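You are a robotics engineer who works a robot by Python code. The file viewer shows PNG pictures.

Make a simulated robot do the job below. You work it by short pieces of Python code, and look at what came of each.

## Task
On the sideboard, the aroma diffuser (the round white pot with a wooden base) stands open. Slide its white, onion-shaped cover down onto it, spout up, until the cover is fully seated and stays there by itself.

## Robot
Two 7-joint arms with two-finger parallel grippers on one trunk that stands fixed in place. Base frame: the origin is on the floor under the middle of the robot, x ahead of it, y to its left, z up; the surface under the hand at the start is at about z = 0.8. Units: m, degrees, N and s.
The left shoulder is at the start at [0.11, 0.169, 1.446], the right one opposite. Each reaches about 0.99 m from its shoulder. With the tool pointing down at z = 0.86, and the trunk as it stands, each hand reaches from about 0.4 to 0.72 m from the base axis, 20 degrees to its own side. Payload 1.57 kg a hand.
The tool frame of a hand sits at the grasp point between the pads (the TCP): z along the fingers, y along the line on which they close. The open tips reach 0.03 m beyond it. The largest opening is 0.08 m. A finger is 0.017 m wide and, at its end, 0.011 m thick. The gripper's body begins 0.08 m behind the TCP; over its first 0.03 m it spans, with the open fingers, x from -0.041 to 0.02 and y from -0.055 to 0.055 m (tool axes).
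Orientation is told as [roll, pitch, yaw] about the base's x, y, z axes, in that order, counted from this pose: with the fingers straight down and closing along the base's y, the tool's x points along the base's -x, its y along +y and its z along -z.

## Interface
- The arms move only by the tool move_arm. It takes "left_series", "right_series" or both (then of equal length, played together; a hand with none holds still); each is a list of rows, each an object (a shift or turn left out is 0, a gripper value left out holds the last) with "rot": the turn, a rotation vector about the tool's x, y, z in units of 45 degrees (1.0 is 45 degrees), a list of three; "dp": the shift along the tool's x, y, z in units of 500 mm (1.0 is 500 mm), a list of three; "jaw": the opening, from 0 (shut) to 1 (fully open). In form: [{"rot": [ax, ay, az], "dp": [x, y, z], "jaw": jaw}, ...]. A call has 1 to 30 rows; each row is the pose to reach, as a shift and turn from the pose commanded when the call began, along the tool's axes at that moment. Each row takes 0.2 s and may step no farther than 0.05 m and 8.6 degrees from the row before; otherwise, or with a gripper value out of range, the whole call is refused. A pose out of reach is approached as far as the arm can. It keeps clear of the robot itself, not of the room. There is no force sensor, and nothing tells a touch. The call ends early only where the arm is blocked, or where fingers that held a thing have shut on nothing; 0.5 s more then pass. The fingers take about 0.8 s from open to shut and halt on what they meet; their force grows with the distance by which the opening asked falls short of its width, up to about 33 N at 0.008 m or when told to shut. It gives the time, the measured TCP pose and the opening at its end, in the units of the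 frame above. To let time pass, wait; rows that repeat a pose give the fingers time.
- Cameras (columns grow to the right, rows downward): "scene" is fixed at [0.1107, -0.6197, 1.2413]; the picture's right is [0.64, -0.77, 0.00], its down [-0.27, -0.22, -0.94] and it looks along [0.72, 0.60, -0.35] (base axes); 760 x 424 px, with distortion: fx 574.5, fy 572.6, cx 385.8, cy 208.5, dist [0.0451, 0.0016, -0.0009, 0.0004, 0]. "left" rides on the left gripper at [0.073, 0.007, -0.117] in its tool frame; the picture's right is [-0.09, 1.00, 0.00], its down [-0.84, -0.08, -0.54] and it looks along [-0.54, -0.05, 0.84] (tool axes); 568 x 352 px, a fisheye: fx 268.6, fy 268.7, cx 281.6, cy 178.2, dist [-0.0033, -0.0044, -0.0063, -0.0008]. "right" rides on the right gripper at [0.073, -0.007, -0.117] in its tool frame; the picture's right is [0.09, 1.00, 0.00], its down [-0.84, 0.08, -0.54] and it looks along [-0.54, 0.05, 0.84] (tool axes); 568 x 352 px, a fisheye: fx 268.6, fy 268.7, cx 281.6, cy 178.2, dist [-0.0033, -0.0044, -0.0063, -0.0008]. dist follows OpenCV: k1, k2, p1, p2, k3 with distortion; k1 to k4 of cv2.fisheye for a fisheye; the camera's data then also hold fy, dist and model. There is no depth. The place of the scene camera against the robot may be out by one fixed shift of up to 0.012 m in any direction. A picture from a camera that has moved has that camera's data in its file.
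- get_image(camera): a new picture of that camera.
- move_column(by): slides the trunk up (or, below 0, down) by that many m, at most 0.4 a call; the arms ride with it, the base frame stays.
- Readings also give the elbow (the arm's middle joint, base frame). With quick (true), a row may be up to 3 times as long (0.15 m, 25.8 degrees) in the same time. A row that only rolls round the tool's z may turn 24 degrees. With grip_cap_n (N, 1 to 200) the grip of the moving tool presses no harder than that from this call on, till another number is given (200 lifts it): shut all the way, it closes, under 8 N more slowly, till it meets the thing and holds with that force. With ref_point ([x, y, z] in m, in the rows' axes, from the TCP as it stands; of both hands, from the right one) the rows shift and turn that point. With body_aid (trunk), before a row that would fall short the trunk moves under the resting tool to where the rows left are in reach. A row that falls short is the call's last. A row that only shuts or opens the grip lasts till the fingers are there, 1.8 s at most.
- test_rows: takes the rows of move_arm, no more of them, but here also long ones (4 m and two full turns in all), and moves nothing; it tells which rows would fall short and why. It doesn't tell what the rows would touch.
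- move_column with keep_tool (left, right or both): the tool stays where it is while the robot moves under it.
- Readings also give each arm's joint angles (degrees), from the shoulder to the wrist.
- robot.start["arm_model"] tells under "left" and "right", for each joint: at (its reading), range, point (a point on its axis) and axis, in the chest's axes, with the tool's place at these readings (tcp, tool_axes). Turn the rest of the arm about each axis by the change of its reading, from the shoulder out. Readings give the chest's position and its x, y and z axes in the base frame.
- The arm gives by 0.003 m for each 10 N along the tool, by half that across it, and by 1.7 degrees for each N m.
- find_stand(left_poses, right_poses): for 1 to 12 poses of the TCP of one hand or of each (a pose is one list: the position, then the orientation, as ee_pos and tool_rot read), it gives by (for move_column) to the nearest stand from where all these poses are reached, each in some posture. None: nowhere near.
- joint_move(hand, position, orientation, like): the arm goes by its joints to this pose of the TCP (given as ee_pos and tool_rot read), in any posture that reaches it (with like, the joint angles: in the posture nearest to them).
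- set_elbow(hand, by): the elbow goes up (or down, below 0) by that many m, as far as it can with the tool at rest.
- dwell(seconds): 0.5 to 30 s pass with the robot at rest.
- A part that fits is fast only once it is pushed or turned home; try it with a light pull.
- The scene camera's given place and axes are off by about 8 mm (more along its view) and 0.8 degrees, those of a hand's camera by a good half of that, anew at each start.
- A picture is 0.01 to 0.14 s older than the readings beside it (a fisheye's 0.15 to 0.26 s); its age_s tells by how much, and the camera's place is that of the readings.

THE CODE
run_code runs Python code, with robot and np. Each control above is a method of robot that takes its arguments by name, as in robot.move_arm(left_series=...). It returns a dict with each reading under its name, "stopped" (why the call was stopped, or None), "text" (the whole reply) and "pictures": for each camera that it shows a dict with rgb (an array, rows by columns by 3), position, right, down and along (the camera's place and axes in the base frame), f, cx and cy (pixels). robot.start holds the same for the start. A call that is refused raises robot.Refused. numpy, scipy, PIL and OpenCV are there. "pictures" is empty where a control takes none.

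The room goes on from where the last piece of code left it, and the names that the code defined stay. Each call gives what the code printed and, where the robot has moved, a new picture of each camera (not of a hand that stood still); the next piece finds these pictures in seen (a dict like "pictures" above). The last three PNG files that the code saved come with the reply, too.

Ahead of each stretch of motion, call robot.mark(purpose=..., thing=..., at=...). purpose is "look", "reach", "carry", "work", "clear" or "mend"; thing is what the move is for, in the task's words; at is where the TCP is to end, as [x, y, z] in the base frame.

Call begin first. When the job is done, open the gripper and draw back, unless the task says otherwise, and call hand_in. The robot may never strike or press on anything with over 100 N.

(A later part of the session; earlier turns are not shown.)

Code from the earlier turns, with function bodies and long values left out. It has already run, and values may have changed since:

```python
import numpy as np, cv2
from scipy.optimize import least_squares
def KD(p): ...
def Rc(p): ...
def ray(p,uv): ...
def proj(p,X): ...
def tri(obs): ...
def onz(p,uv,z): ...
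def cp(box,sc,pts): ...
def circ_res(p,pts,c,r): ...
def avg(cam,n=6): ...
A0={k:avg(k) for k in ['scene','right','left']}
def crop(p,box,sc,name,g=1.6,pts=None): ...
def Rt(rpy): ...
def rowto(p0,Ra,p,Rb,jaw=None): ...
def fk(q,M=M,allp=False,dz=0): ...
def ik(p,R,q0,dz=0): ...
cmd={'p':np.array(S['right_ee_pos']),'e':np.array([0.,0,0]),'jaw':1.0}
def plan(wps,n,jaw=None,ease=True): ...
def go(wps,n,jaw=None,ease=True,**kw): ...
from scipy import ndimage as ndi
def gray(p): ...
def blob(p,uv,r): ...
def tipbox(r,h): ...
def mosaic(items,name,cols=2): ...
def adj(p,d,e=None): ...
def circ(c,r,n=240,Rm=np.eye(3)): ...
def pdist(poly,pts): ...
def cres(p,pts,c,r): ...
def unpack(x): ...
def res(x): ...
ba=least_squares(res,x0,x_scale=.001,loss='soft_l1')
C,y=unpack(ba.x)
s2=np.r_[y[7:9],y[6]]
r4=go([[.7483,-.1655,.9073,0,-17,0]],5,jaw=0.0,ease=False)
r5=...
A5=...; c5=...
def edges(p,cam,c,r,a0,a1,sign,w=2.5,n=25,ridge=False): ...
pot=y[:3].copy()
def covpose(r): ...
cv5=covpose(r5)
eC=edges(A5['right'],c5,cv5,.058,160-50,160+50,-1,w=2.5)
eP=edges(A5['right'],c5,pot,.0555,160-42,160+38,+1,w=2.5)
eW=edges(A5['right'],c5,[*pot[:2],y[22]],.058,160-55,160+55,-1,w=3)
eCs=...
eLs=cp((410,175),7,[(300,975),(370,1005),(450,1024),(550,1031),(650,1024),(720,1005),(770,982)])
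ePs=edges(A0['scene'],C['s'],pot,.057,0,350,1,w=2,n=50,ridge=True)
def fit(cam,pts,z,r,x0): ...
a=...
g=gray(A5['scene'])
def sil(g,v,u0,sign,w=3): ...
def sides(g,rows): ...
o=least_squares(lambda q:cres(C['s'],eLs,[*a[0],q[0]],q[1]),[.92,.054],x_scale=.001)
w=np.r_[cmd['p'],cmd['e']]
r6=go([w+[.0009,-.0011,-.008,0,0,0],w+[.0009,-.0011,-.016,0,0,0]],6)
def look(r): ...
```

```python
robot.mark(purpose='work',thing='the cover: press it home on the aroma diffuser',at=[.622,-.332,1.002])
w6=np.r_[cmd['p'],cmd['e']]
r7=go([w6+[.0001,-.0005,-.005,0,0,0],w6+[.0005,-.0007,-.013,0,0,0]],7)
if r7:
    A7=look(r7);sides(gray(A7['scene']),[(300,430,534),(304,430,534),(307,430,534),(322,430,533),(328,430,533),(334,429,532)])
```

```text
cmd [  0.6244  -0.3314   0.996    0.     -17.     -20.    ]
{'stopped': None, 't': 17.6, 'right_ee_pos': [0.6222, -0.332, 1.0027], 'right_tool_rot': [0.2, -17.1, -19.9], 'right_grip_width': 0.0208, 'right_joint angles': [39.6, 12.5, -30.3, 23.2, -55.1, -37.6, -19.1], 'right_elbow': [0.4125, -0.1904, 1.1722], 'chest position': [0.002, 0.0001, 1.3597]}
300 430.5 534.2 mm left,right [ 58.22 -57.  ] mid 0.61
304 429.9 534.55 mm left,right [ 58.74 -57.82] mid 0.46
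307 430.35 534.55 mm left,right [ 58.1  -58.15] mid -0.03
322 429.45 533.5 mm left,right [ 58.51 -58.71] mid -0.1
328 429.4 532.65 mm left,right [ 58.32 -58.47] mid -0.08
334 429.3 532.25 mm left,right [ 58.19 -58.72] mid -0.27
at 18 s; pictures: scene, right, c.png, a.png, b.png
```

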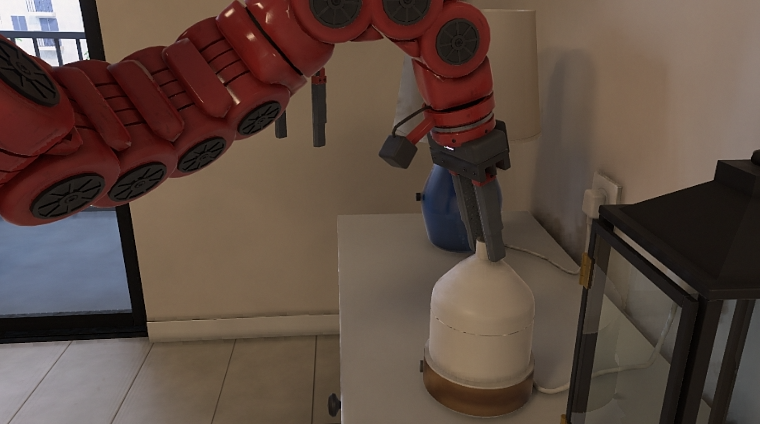

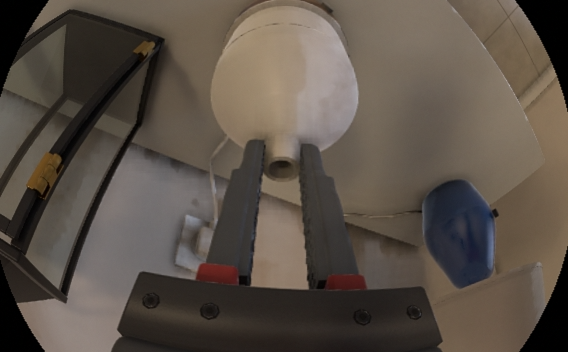

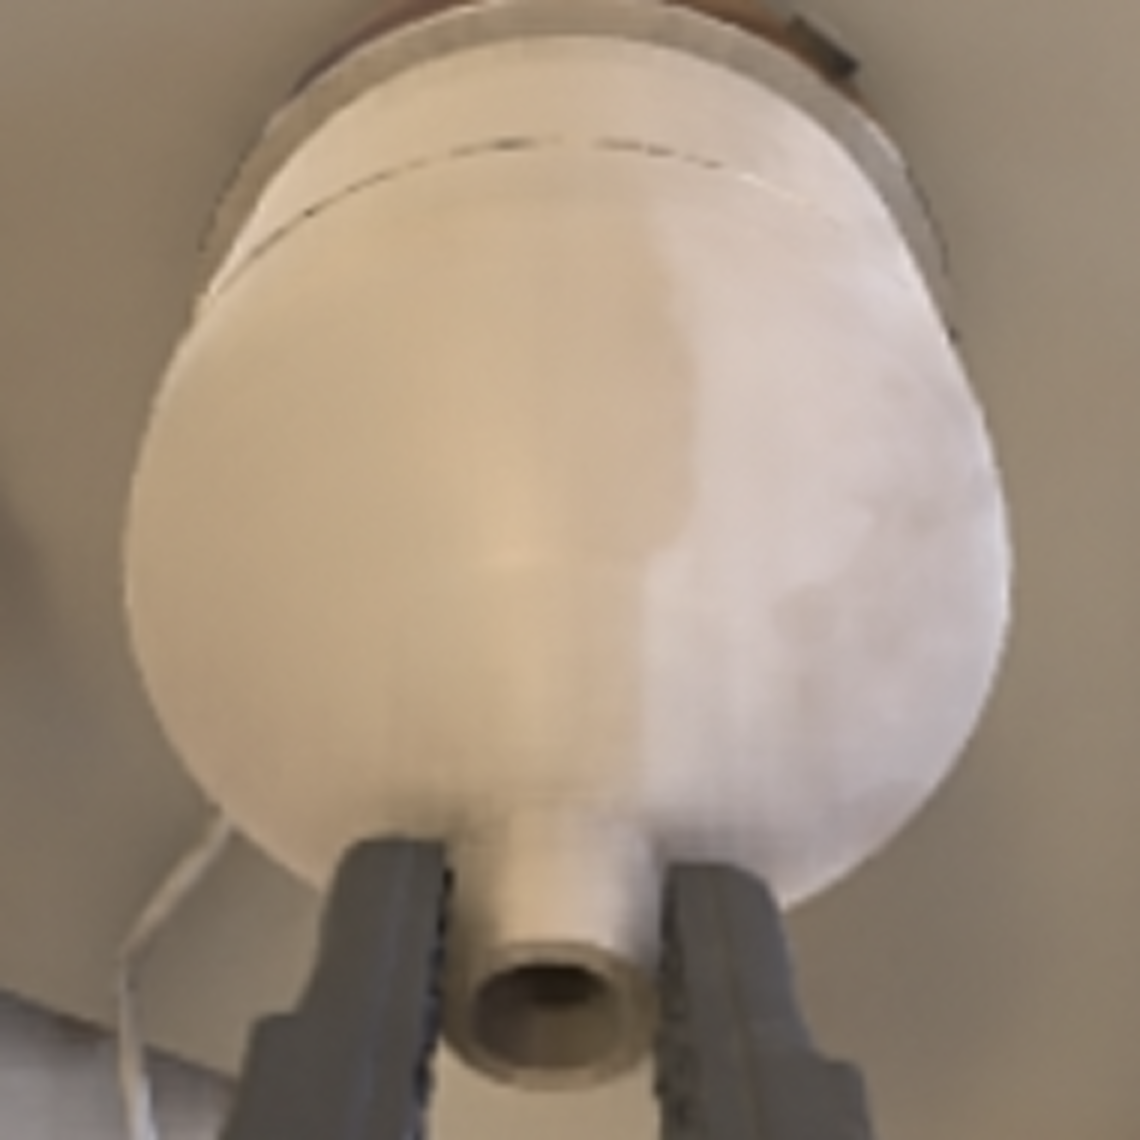

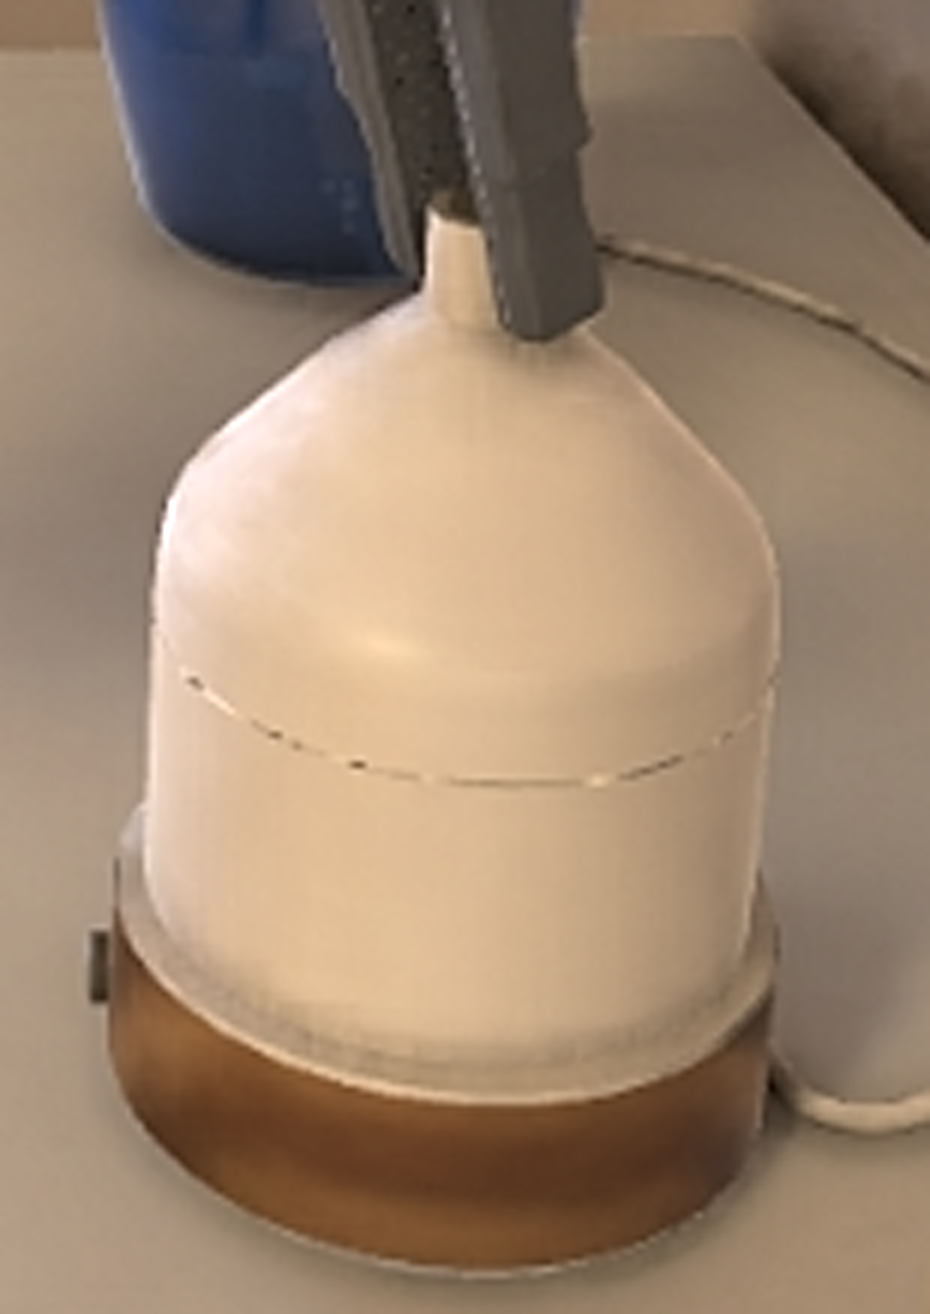

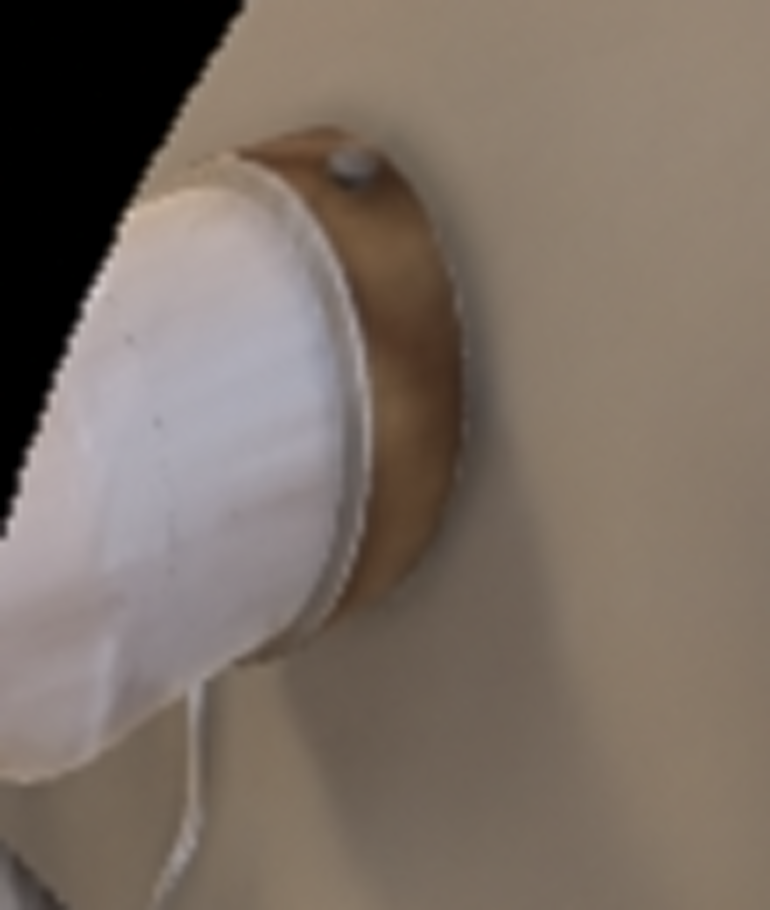

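```python
robot.mark(purpose='work',thing='the cover: check its seat with a light pull',at=[.622,-.332,1.004])
r8=go([w6+[.0002,-.0005,-.0036,0,0,0]],5)
if r8:
    A8=look(r8)
    def shift(a,b,box):
        A=gray(a)[box[1]:box[3],box[0]:box[2]].astype(np.float32);B=gray(b)[box[1]:box[3],box[0]:box[2]].astype(np.float32)
        return cv2.findTransformECC(A,B,np.eye(2,3,dtype=np.float32),cv2.MOTION_TRANSLATION)[1][:,2]
    print('fingers',shift(A7['scene'],A8['scene'],(470,235,503,268)),'base',shift(A7['scene'],A8['scene'],(418,355,540,420)))
```

```text
cmd [  0.6241  -0.3312   1.0054   0.     -17.     -20.    ]
{'stopped': None, 't': 19.0, 'right_ee_pos': [0.6228, -0.3316, 1.0057], 'right_tool_rot': [0.3, -16.8, -19.9], 'right_grip_width': 0.0208, 'right_joint angles': [39.1, 12.6, -30.2, 23.4, -55.4, -37.9, -19.4], 'right_elbow': [0.4135, -0.1912, 1.1721], 'chest position': [0.0043, -0.0005, 1.3592]}
fingers [-0.2643 -1.5293] base [-0.0782 -0.0398]
at 19 s; pictures: scene, c.png, a.png, b.png
```

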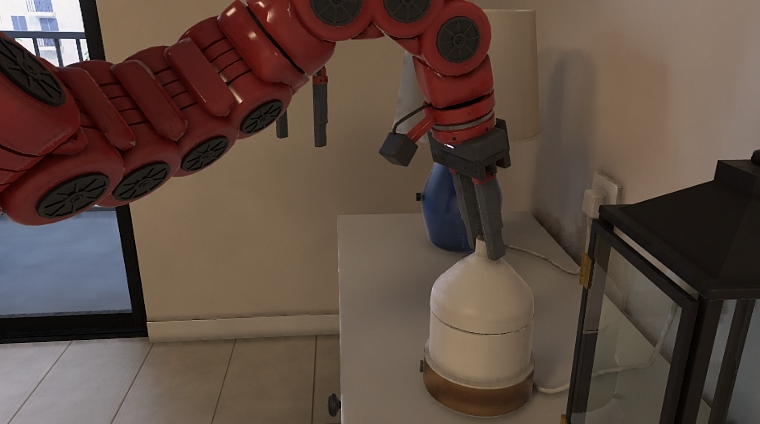

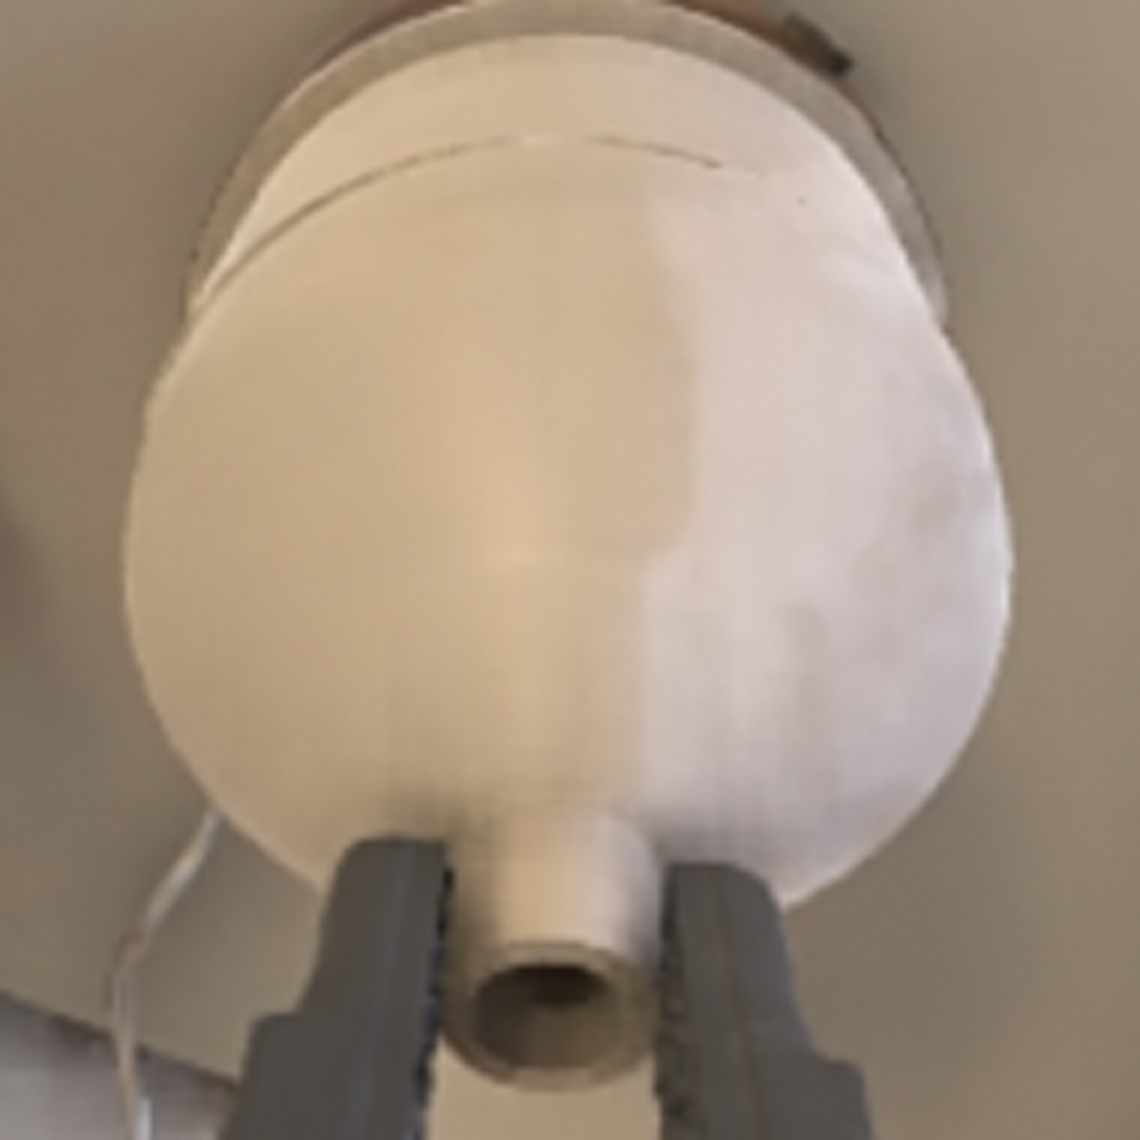

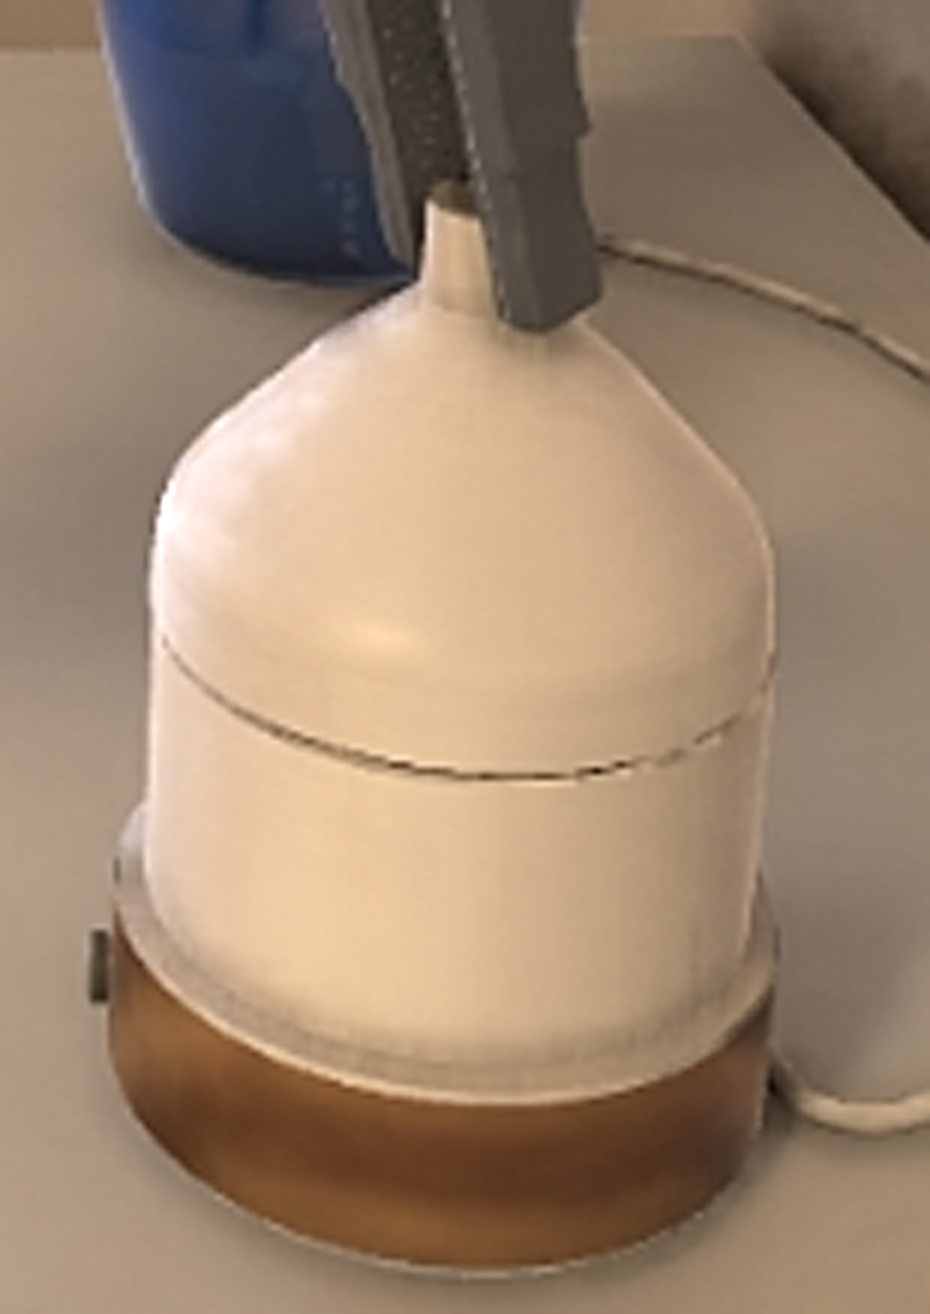

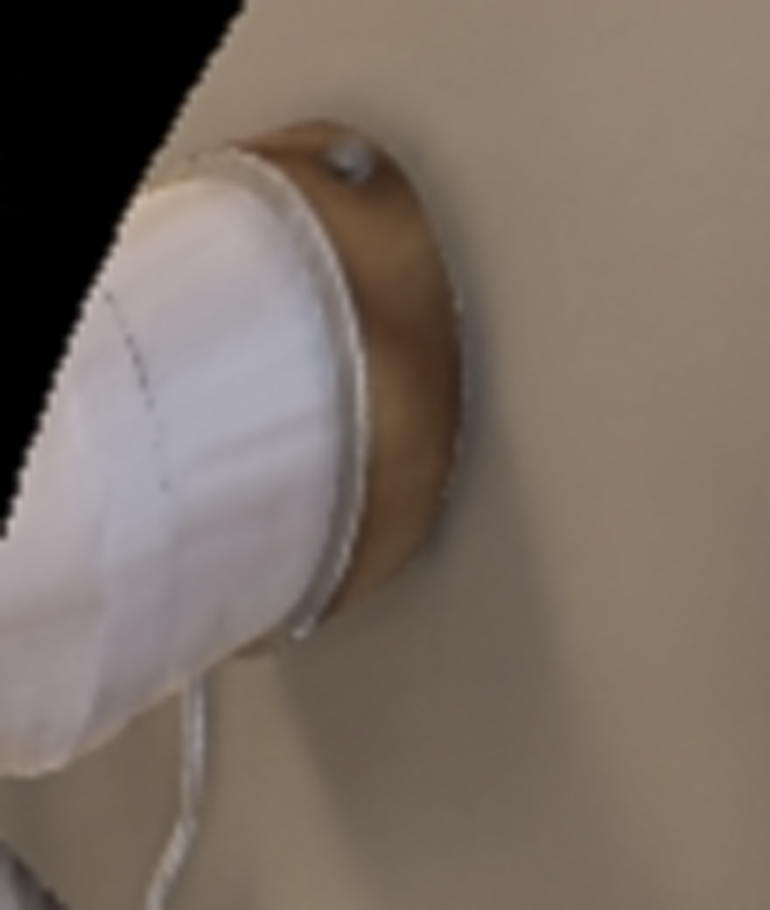

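```python
robot.mark(purpose='work',thing='the cover: lift it clear and press it home again',at=[.622,-.332,1.002])
r9=go([w6+[.0002,-.0008,.006,0,0,0]],4)
r10=go([w6+[.0002,-.0008,-.005,0,0,0],w6+[.0008,-.001,-.018,0,0,0]],10) if r9 and not r9['stopped'] else None
if r10:
    A10=look(r10)
    print('fingers',shift(A7['scene'],A10['scene'],(470,235,503,268)),'cover',shift(A7['scene'],A10['scene'],(425,262,465,305)),'base',shift(A7['scene'],A10['scene'],(418,355,540,420)))
```

```text
cmd [  0.6241  -0.3315   1.015    0.     -17.     -20.    ]
{'stopped': None, 't': 20.2, 'right_ee_pos': [0.6229, -0.3327, 1.0129], 'right_tool_rot': [0.3, -16.8, -19.9], 'right_grip_width': 0.0208, 'right_joint angles': [38.7, 13.0, -30.1, 23.6, -55.7, -38.4, -19.7], 'right_elbow': [0.4153, -0.1883, 1.1807], 'chest position': [0.0043, -0.0006, 1.3592]}
cmd [  0.6247  -0.3317   0.991    0.     -17.     -20.    ]
{'stopped': None, 't': 22.2, 'right_ee_pos': [0.6228, -0.3316, 1.002], 'right_tool_rot': [0.2, -17.6, -19.8], 'right_grip_width': 0.0208, 'right_joint angles': [39.2, 12.4, -29.8, 23.3, -54.4, -37.4, -19.1], 'right_elbow': [0.4101, -0.1879, 1.1697], 'chest position': [0.0011, 0.0013, 1.36]}
fingers [ 0.4696 -0.3666] cover [ 0.3333 -0.4035] base [-0.0153  0.018 ]
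at 22 s; pictures: scene, c.png, a.png, b.png
```

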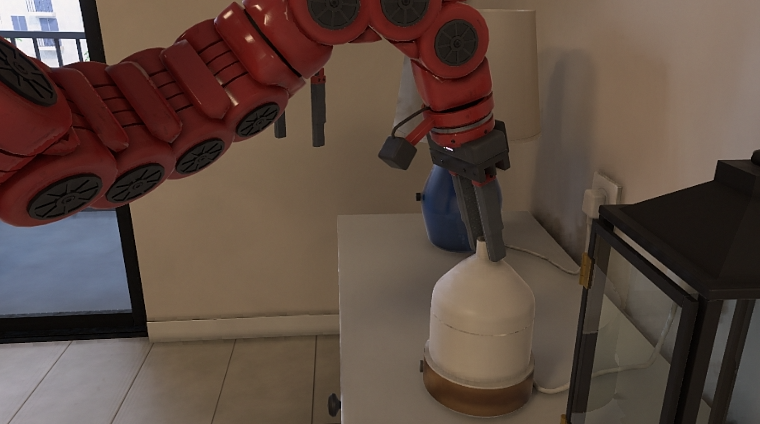

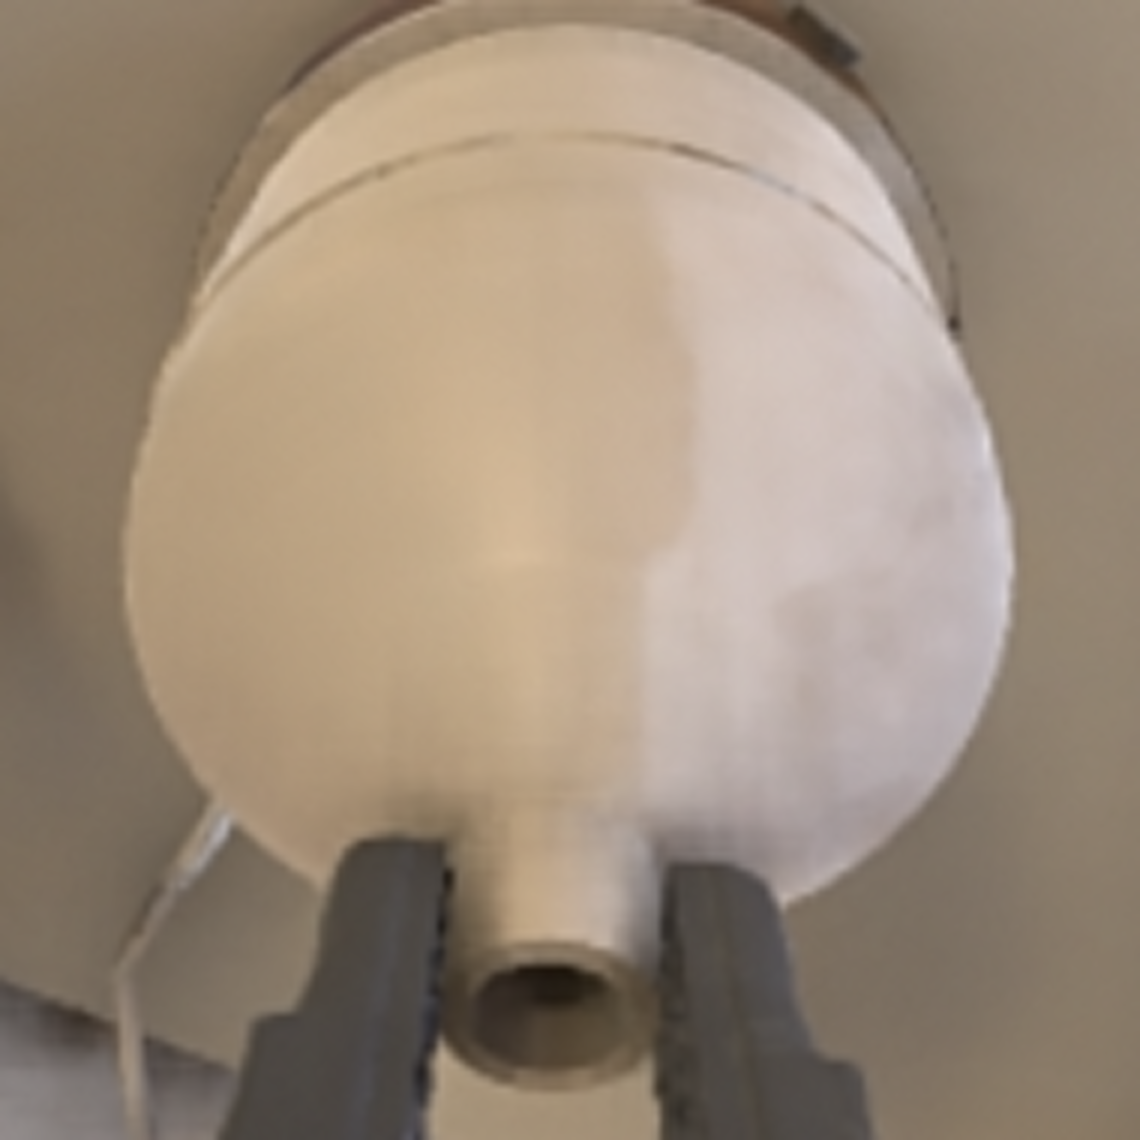

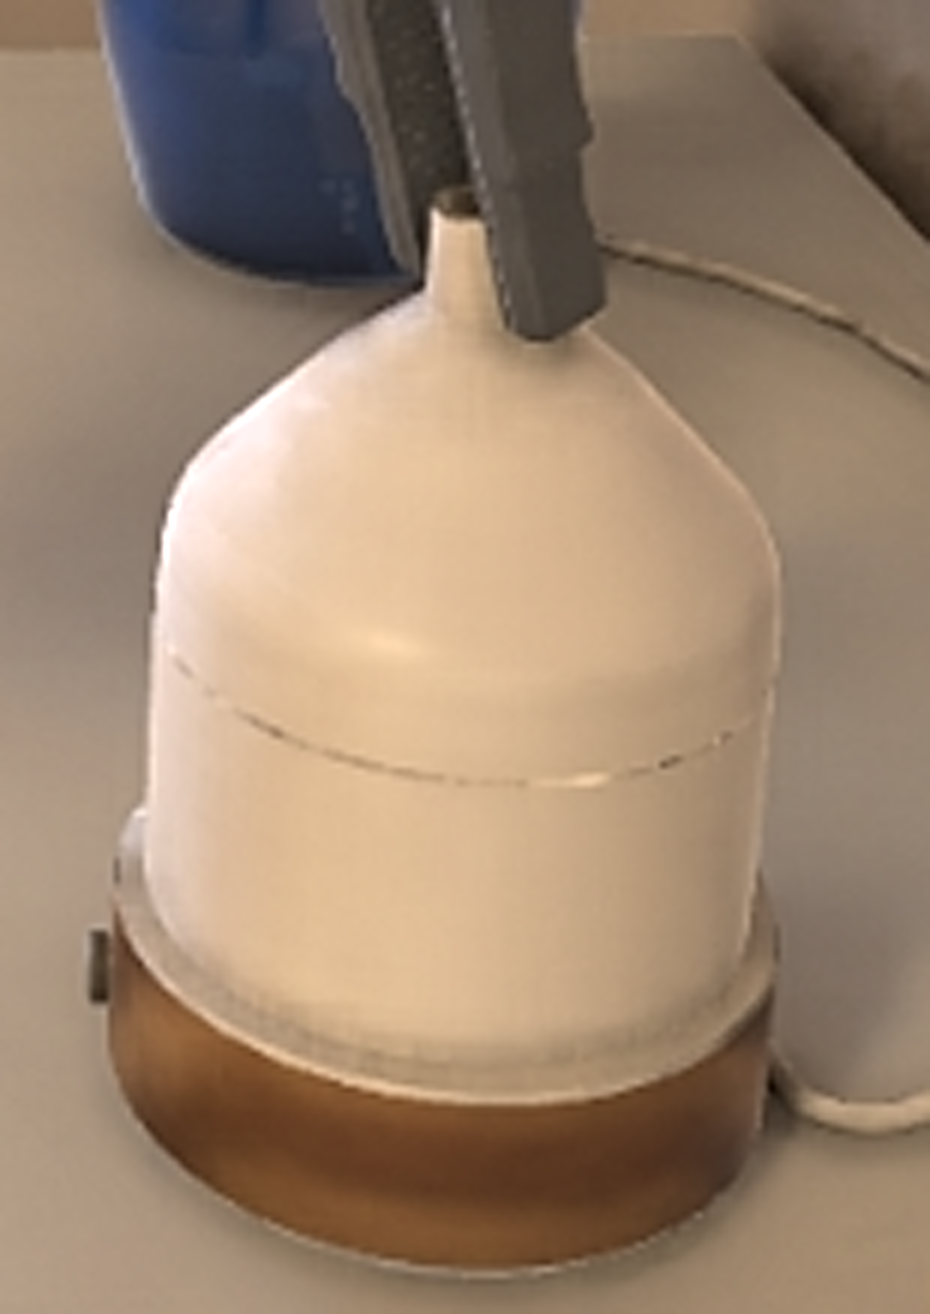

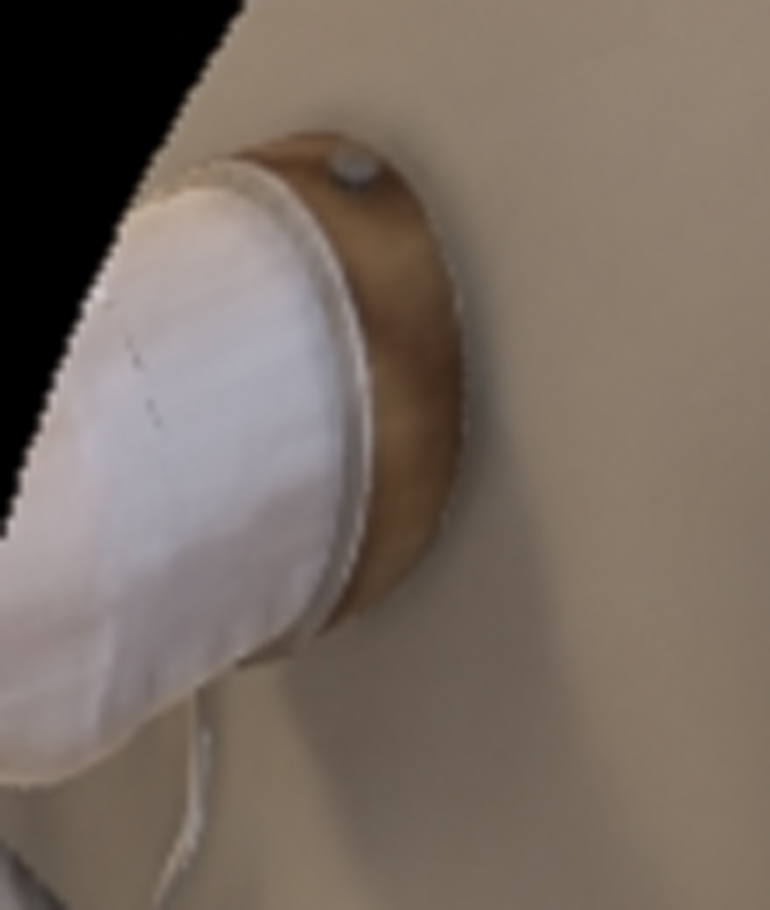

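```python
robot.mark(purpose='work',thing='the cover: check its seat with a light pull',at=[.622,-.332,1.004])
r11=go([w6+[.0003,-.0009,-.0043,0,0,0]],5)
if r11:
    A11=look(r11)
    for ref in (A7,A10): print('fingers',shift(ref['scene'],A11['scene'],(470,235,503,268)),'cover',shift(ref['scene'],A11['scene'],(425,262,465,305)),'base',shift(ref['scene'],A11['scene'],(418,355,540,420)))
```

```text
cmd [  0.6242  -0.3316   1.0047   0.     -17.     -20.    ]
{'stopped': None, 't': 23.4, 'right_ee_pos': [0.6229, -0.3317, 1.0023], 'right_tool_rot': [0.2, -17.2, -19.9], 'right_grip_width': 0.0208, 'right_joint angles': [38.5, 12.5, -29.7, 23.6, -54.8, -37.8, -19.6], 'right_elbow': [0.4129, -0.185, 1.1656], 'chest position': [0.0043, 0.0001, 1.3589]}
fingers [ 0.593  -0.5188] cover [ 0.0836 -0.3853] base [-0.164  -0.0448]
fingers [ 0.1503 -0.1608] cover [-0.2983 -0.013 ] base [-0.1352 -0.0429]
at 23 s; pictures: scene, left, c.png, a.png, b.png
```

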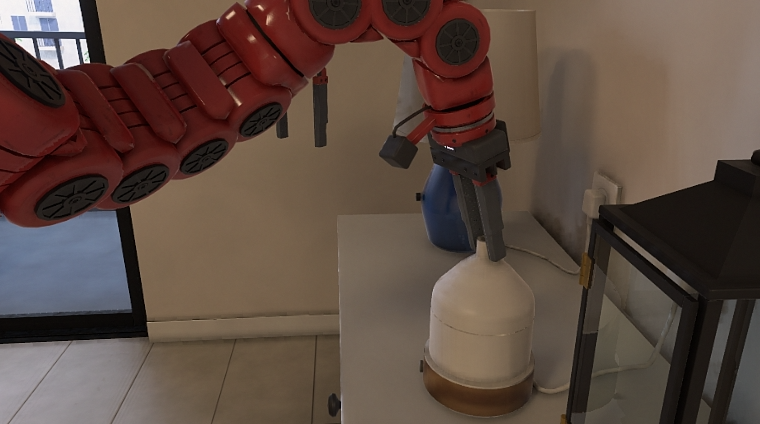

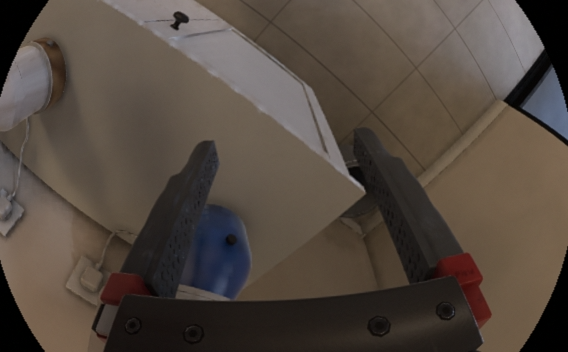

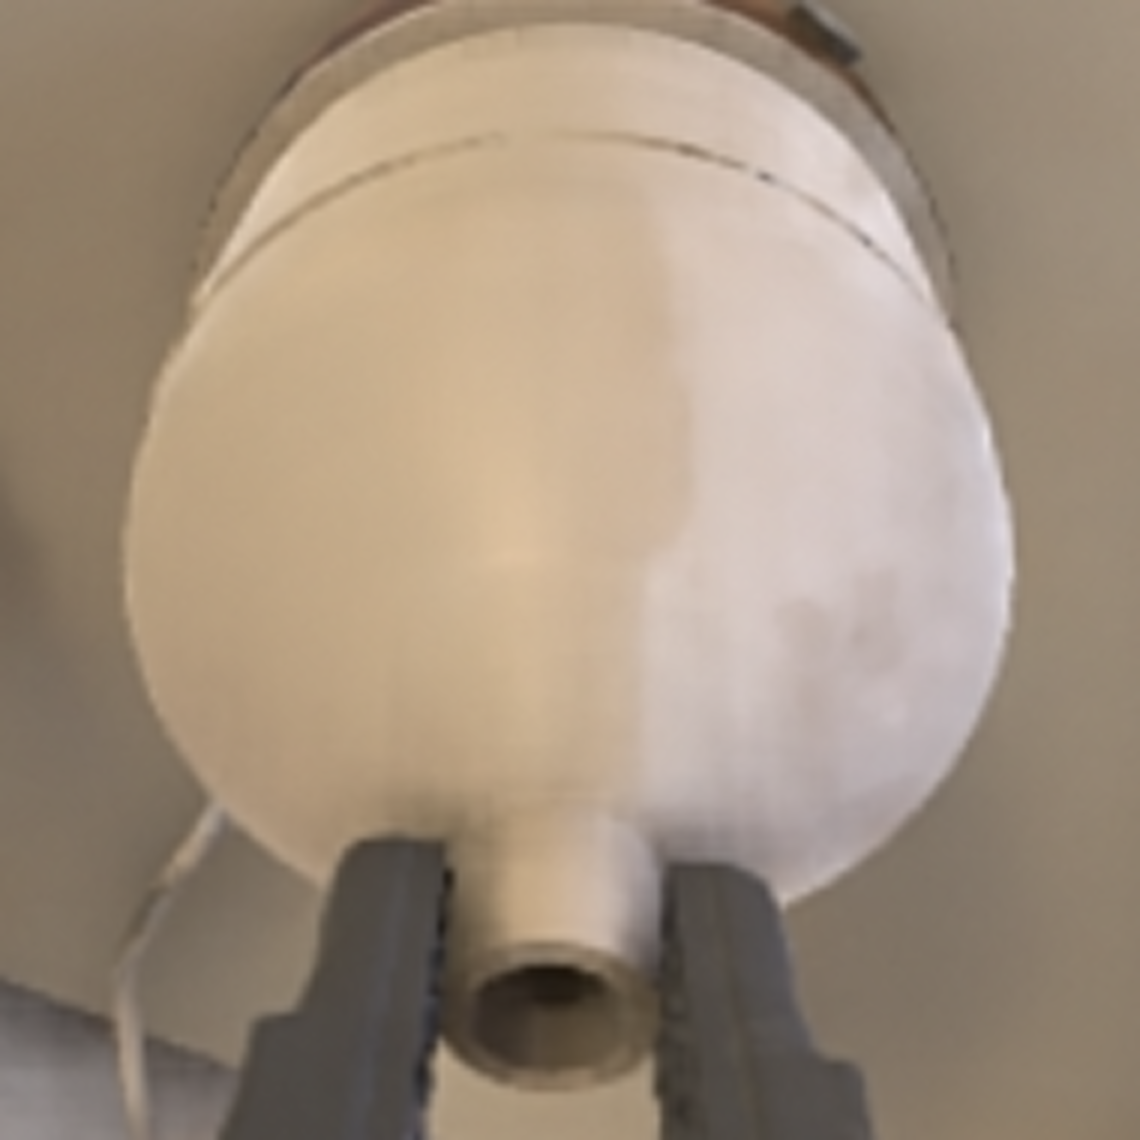

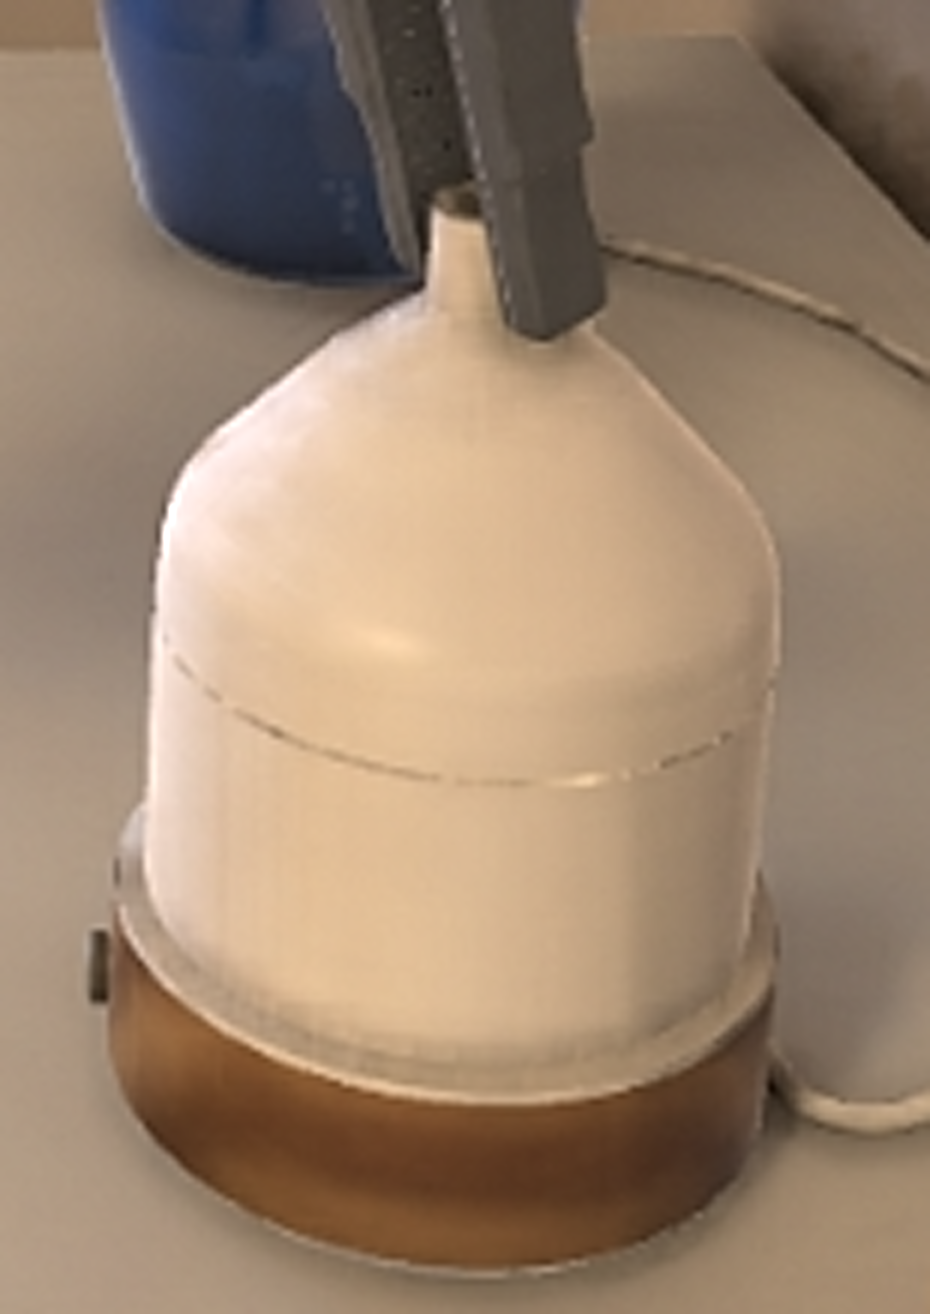

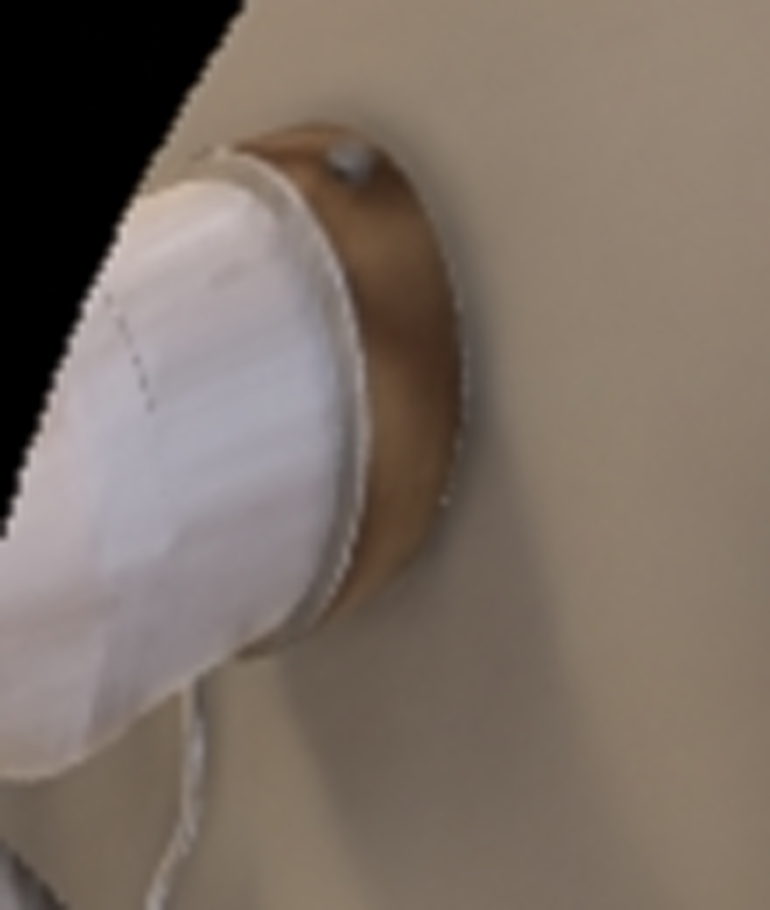

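```python
end=[.63,-.30,1.11,0,-17,-18]
cmd['jaw']=.55
rows,wend=plan([[.623,-.330,1.045,0,-17,-20],end],8,jaw=1.0)
rows=[{'dp':[0,0,0],'rot':[0,0,0],'jaw':.55}]+rows
t=robot.test_rows(right_series=rows)['text'];print(t)
if 'every row' in t:
    robot.mark(purpose='clear',thing='the seated cover',at=end[:3])
    r12=robot.move_arm(right_series=rows);cmd.update(p=wend[:3],e=wend[3:],jaw=1.);print(r12['text'])
    A12=look(r12)
    print('cover',shift(A10['scene'],A12['scene'],(425,262,465,305)),'base',shift(A0['scene'],A12['scene'],(418,355,540,420)))
```

```text
right hand would fall short: row 6, 7, 8, 9 (row 6: joint 3, 6 at its end (1 is at the shoulder); short by 0.012 m and 0.0 degrees; the last pose is in reach with the trunk moved by 0.05 m; with body_aid the robot looks for a place from which the rows are in reach)
at 23 s; pictures: scene
```

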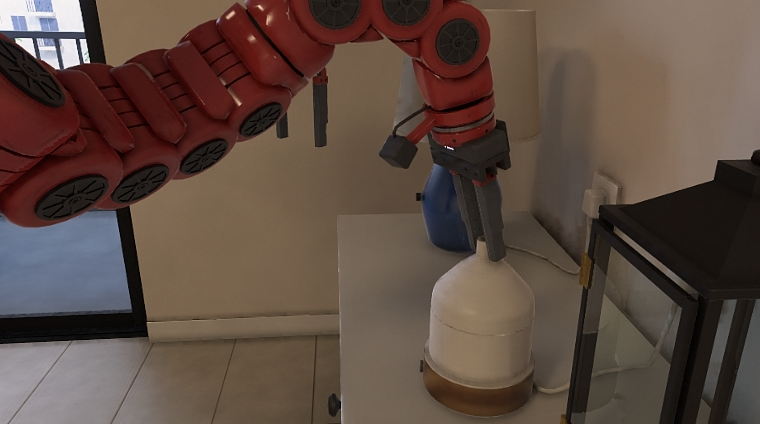

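```python
for mid,end in [([.624,-.331,1.045,0,-22,-20],[.63,-.33,1.11,0,-33,-20]),([.624,-.331,1.045,0,-25,-20],[.635,-.33,1.11,0,-40,-20]),([.626,-.332,1.045,0,-24,-20],[.66,-.33,1.10,0,-33,-20])]:
    rows,wend=plan([mid,end],8,jaw=1.0)
    rows=[{'dp':[0,0,0],'rot':[0,0,0],'jaw':.55}]+rows
    t=robot.test_rows(right_series=rows)['text'];print(end,t)
    if 'every row' in t:
        robot.mark(purpose='clear',thing='the seated cover',at=end[:3])
        r12=robot.move_arm(right_series=rows);cmd.update(p=wend[:3],e=wend[3:],jaw=1.);print(r12['text'])
        A12=look(r12)
        print('cover',shift(A10['scene'],A12['scene'],(425,262,465,305)),'base',shift(A0['scene'],A12['scene'],(418,355,540,420)))
        break
```

```text
[0.63, -0.33, 1.11, 0, -33, -20] every row is in reach
t: 26.3
left_ee_pos: [0.723, 0.0709, 1.0485]
left_tool_rot: [0.3, 0.3, 0.2]
left_grip_width: 0.0801
left_joint angles: [-1.3, 32.6, -5.4, -0.6, 1.3, -31.8, 12.2]
left_elbow: [0.5325, 0.1098, 1.3306]
right_ee_pos: [0.63, -0.3312, 1.1085]
right_tool_rot: [0.1, -32.9, -20.1]
right_grip_width: 0.0789
right_joint angles: [25.4, 14.0, -29.7, 29.7, -63.7, -37.9, -29.9]
right_elbow: [0.4092, -0.148, 1.21]
right joints allow a turn about the tool's z of: [200.0, -140.0]
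trunk travel left (down, up): [-0.759, 0.131]
chest position: [0.004, 0.0003, 1.3591]
chest axes: [[1.0, 0.0, -0.0033], [0.0, 1.0, 0.0004], [0.0033, -0.0004, 1.0]]
cover [-0.9457  0.1653] base [ 0.0143 -0.0015]
at 26 s; pictures: scene, right, c.png, a.png, b.png
```

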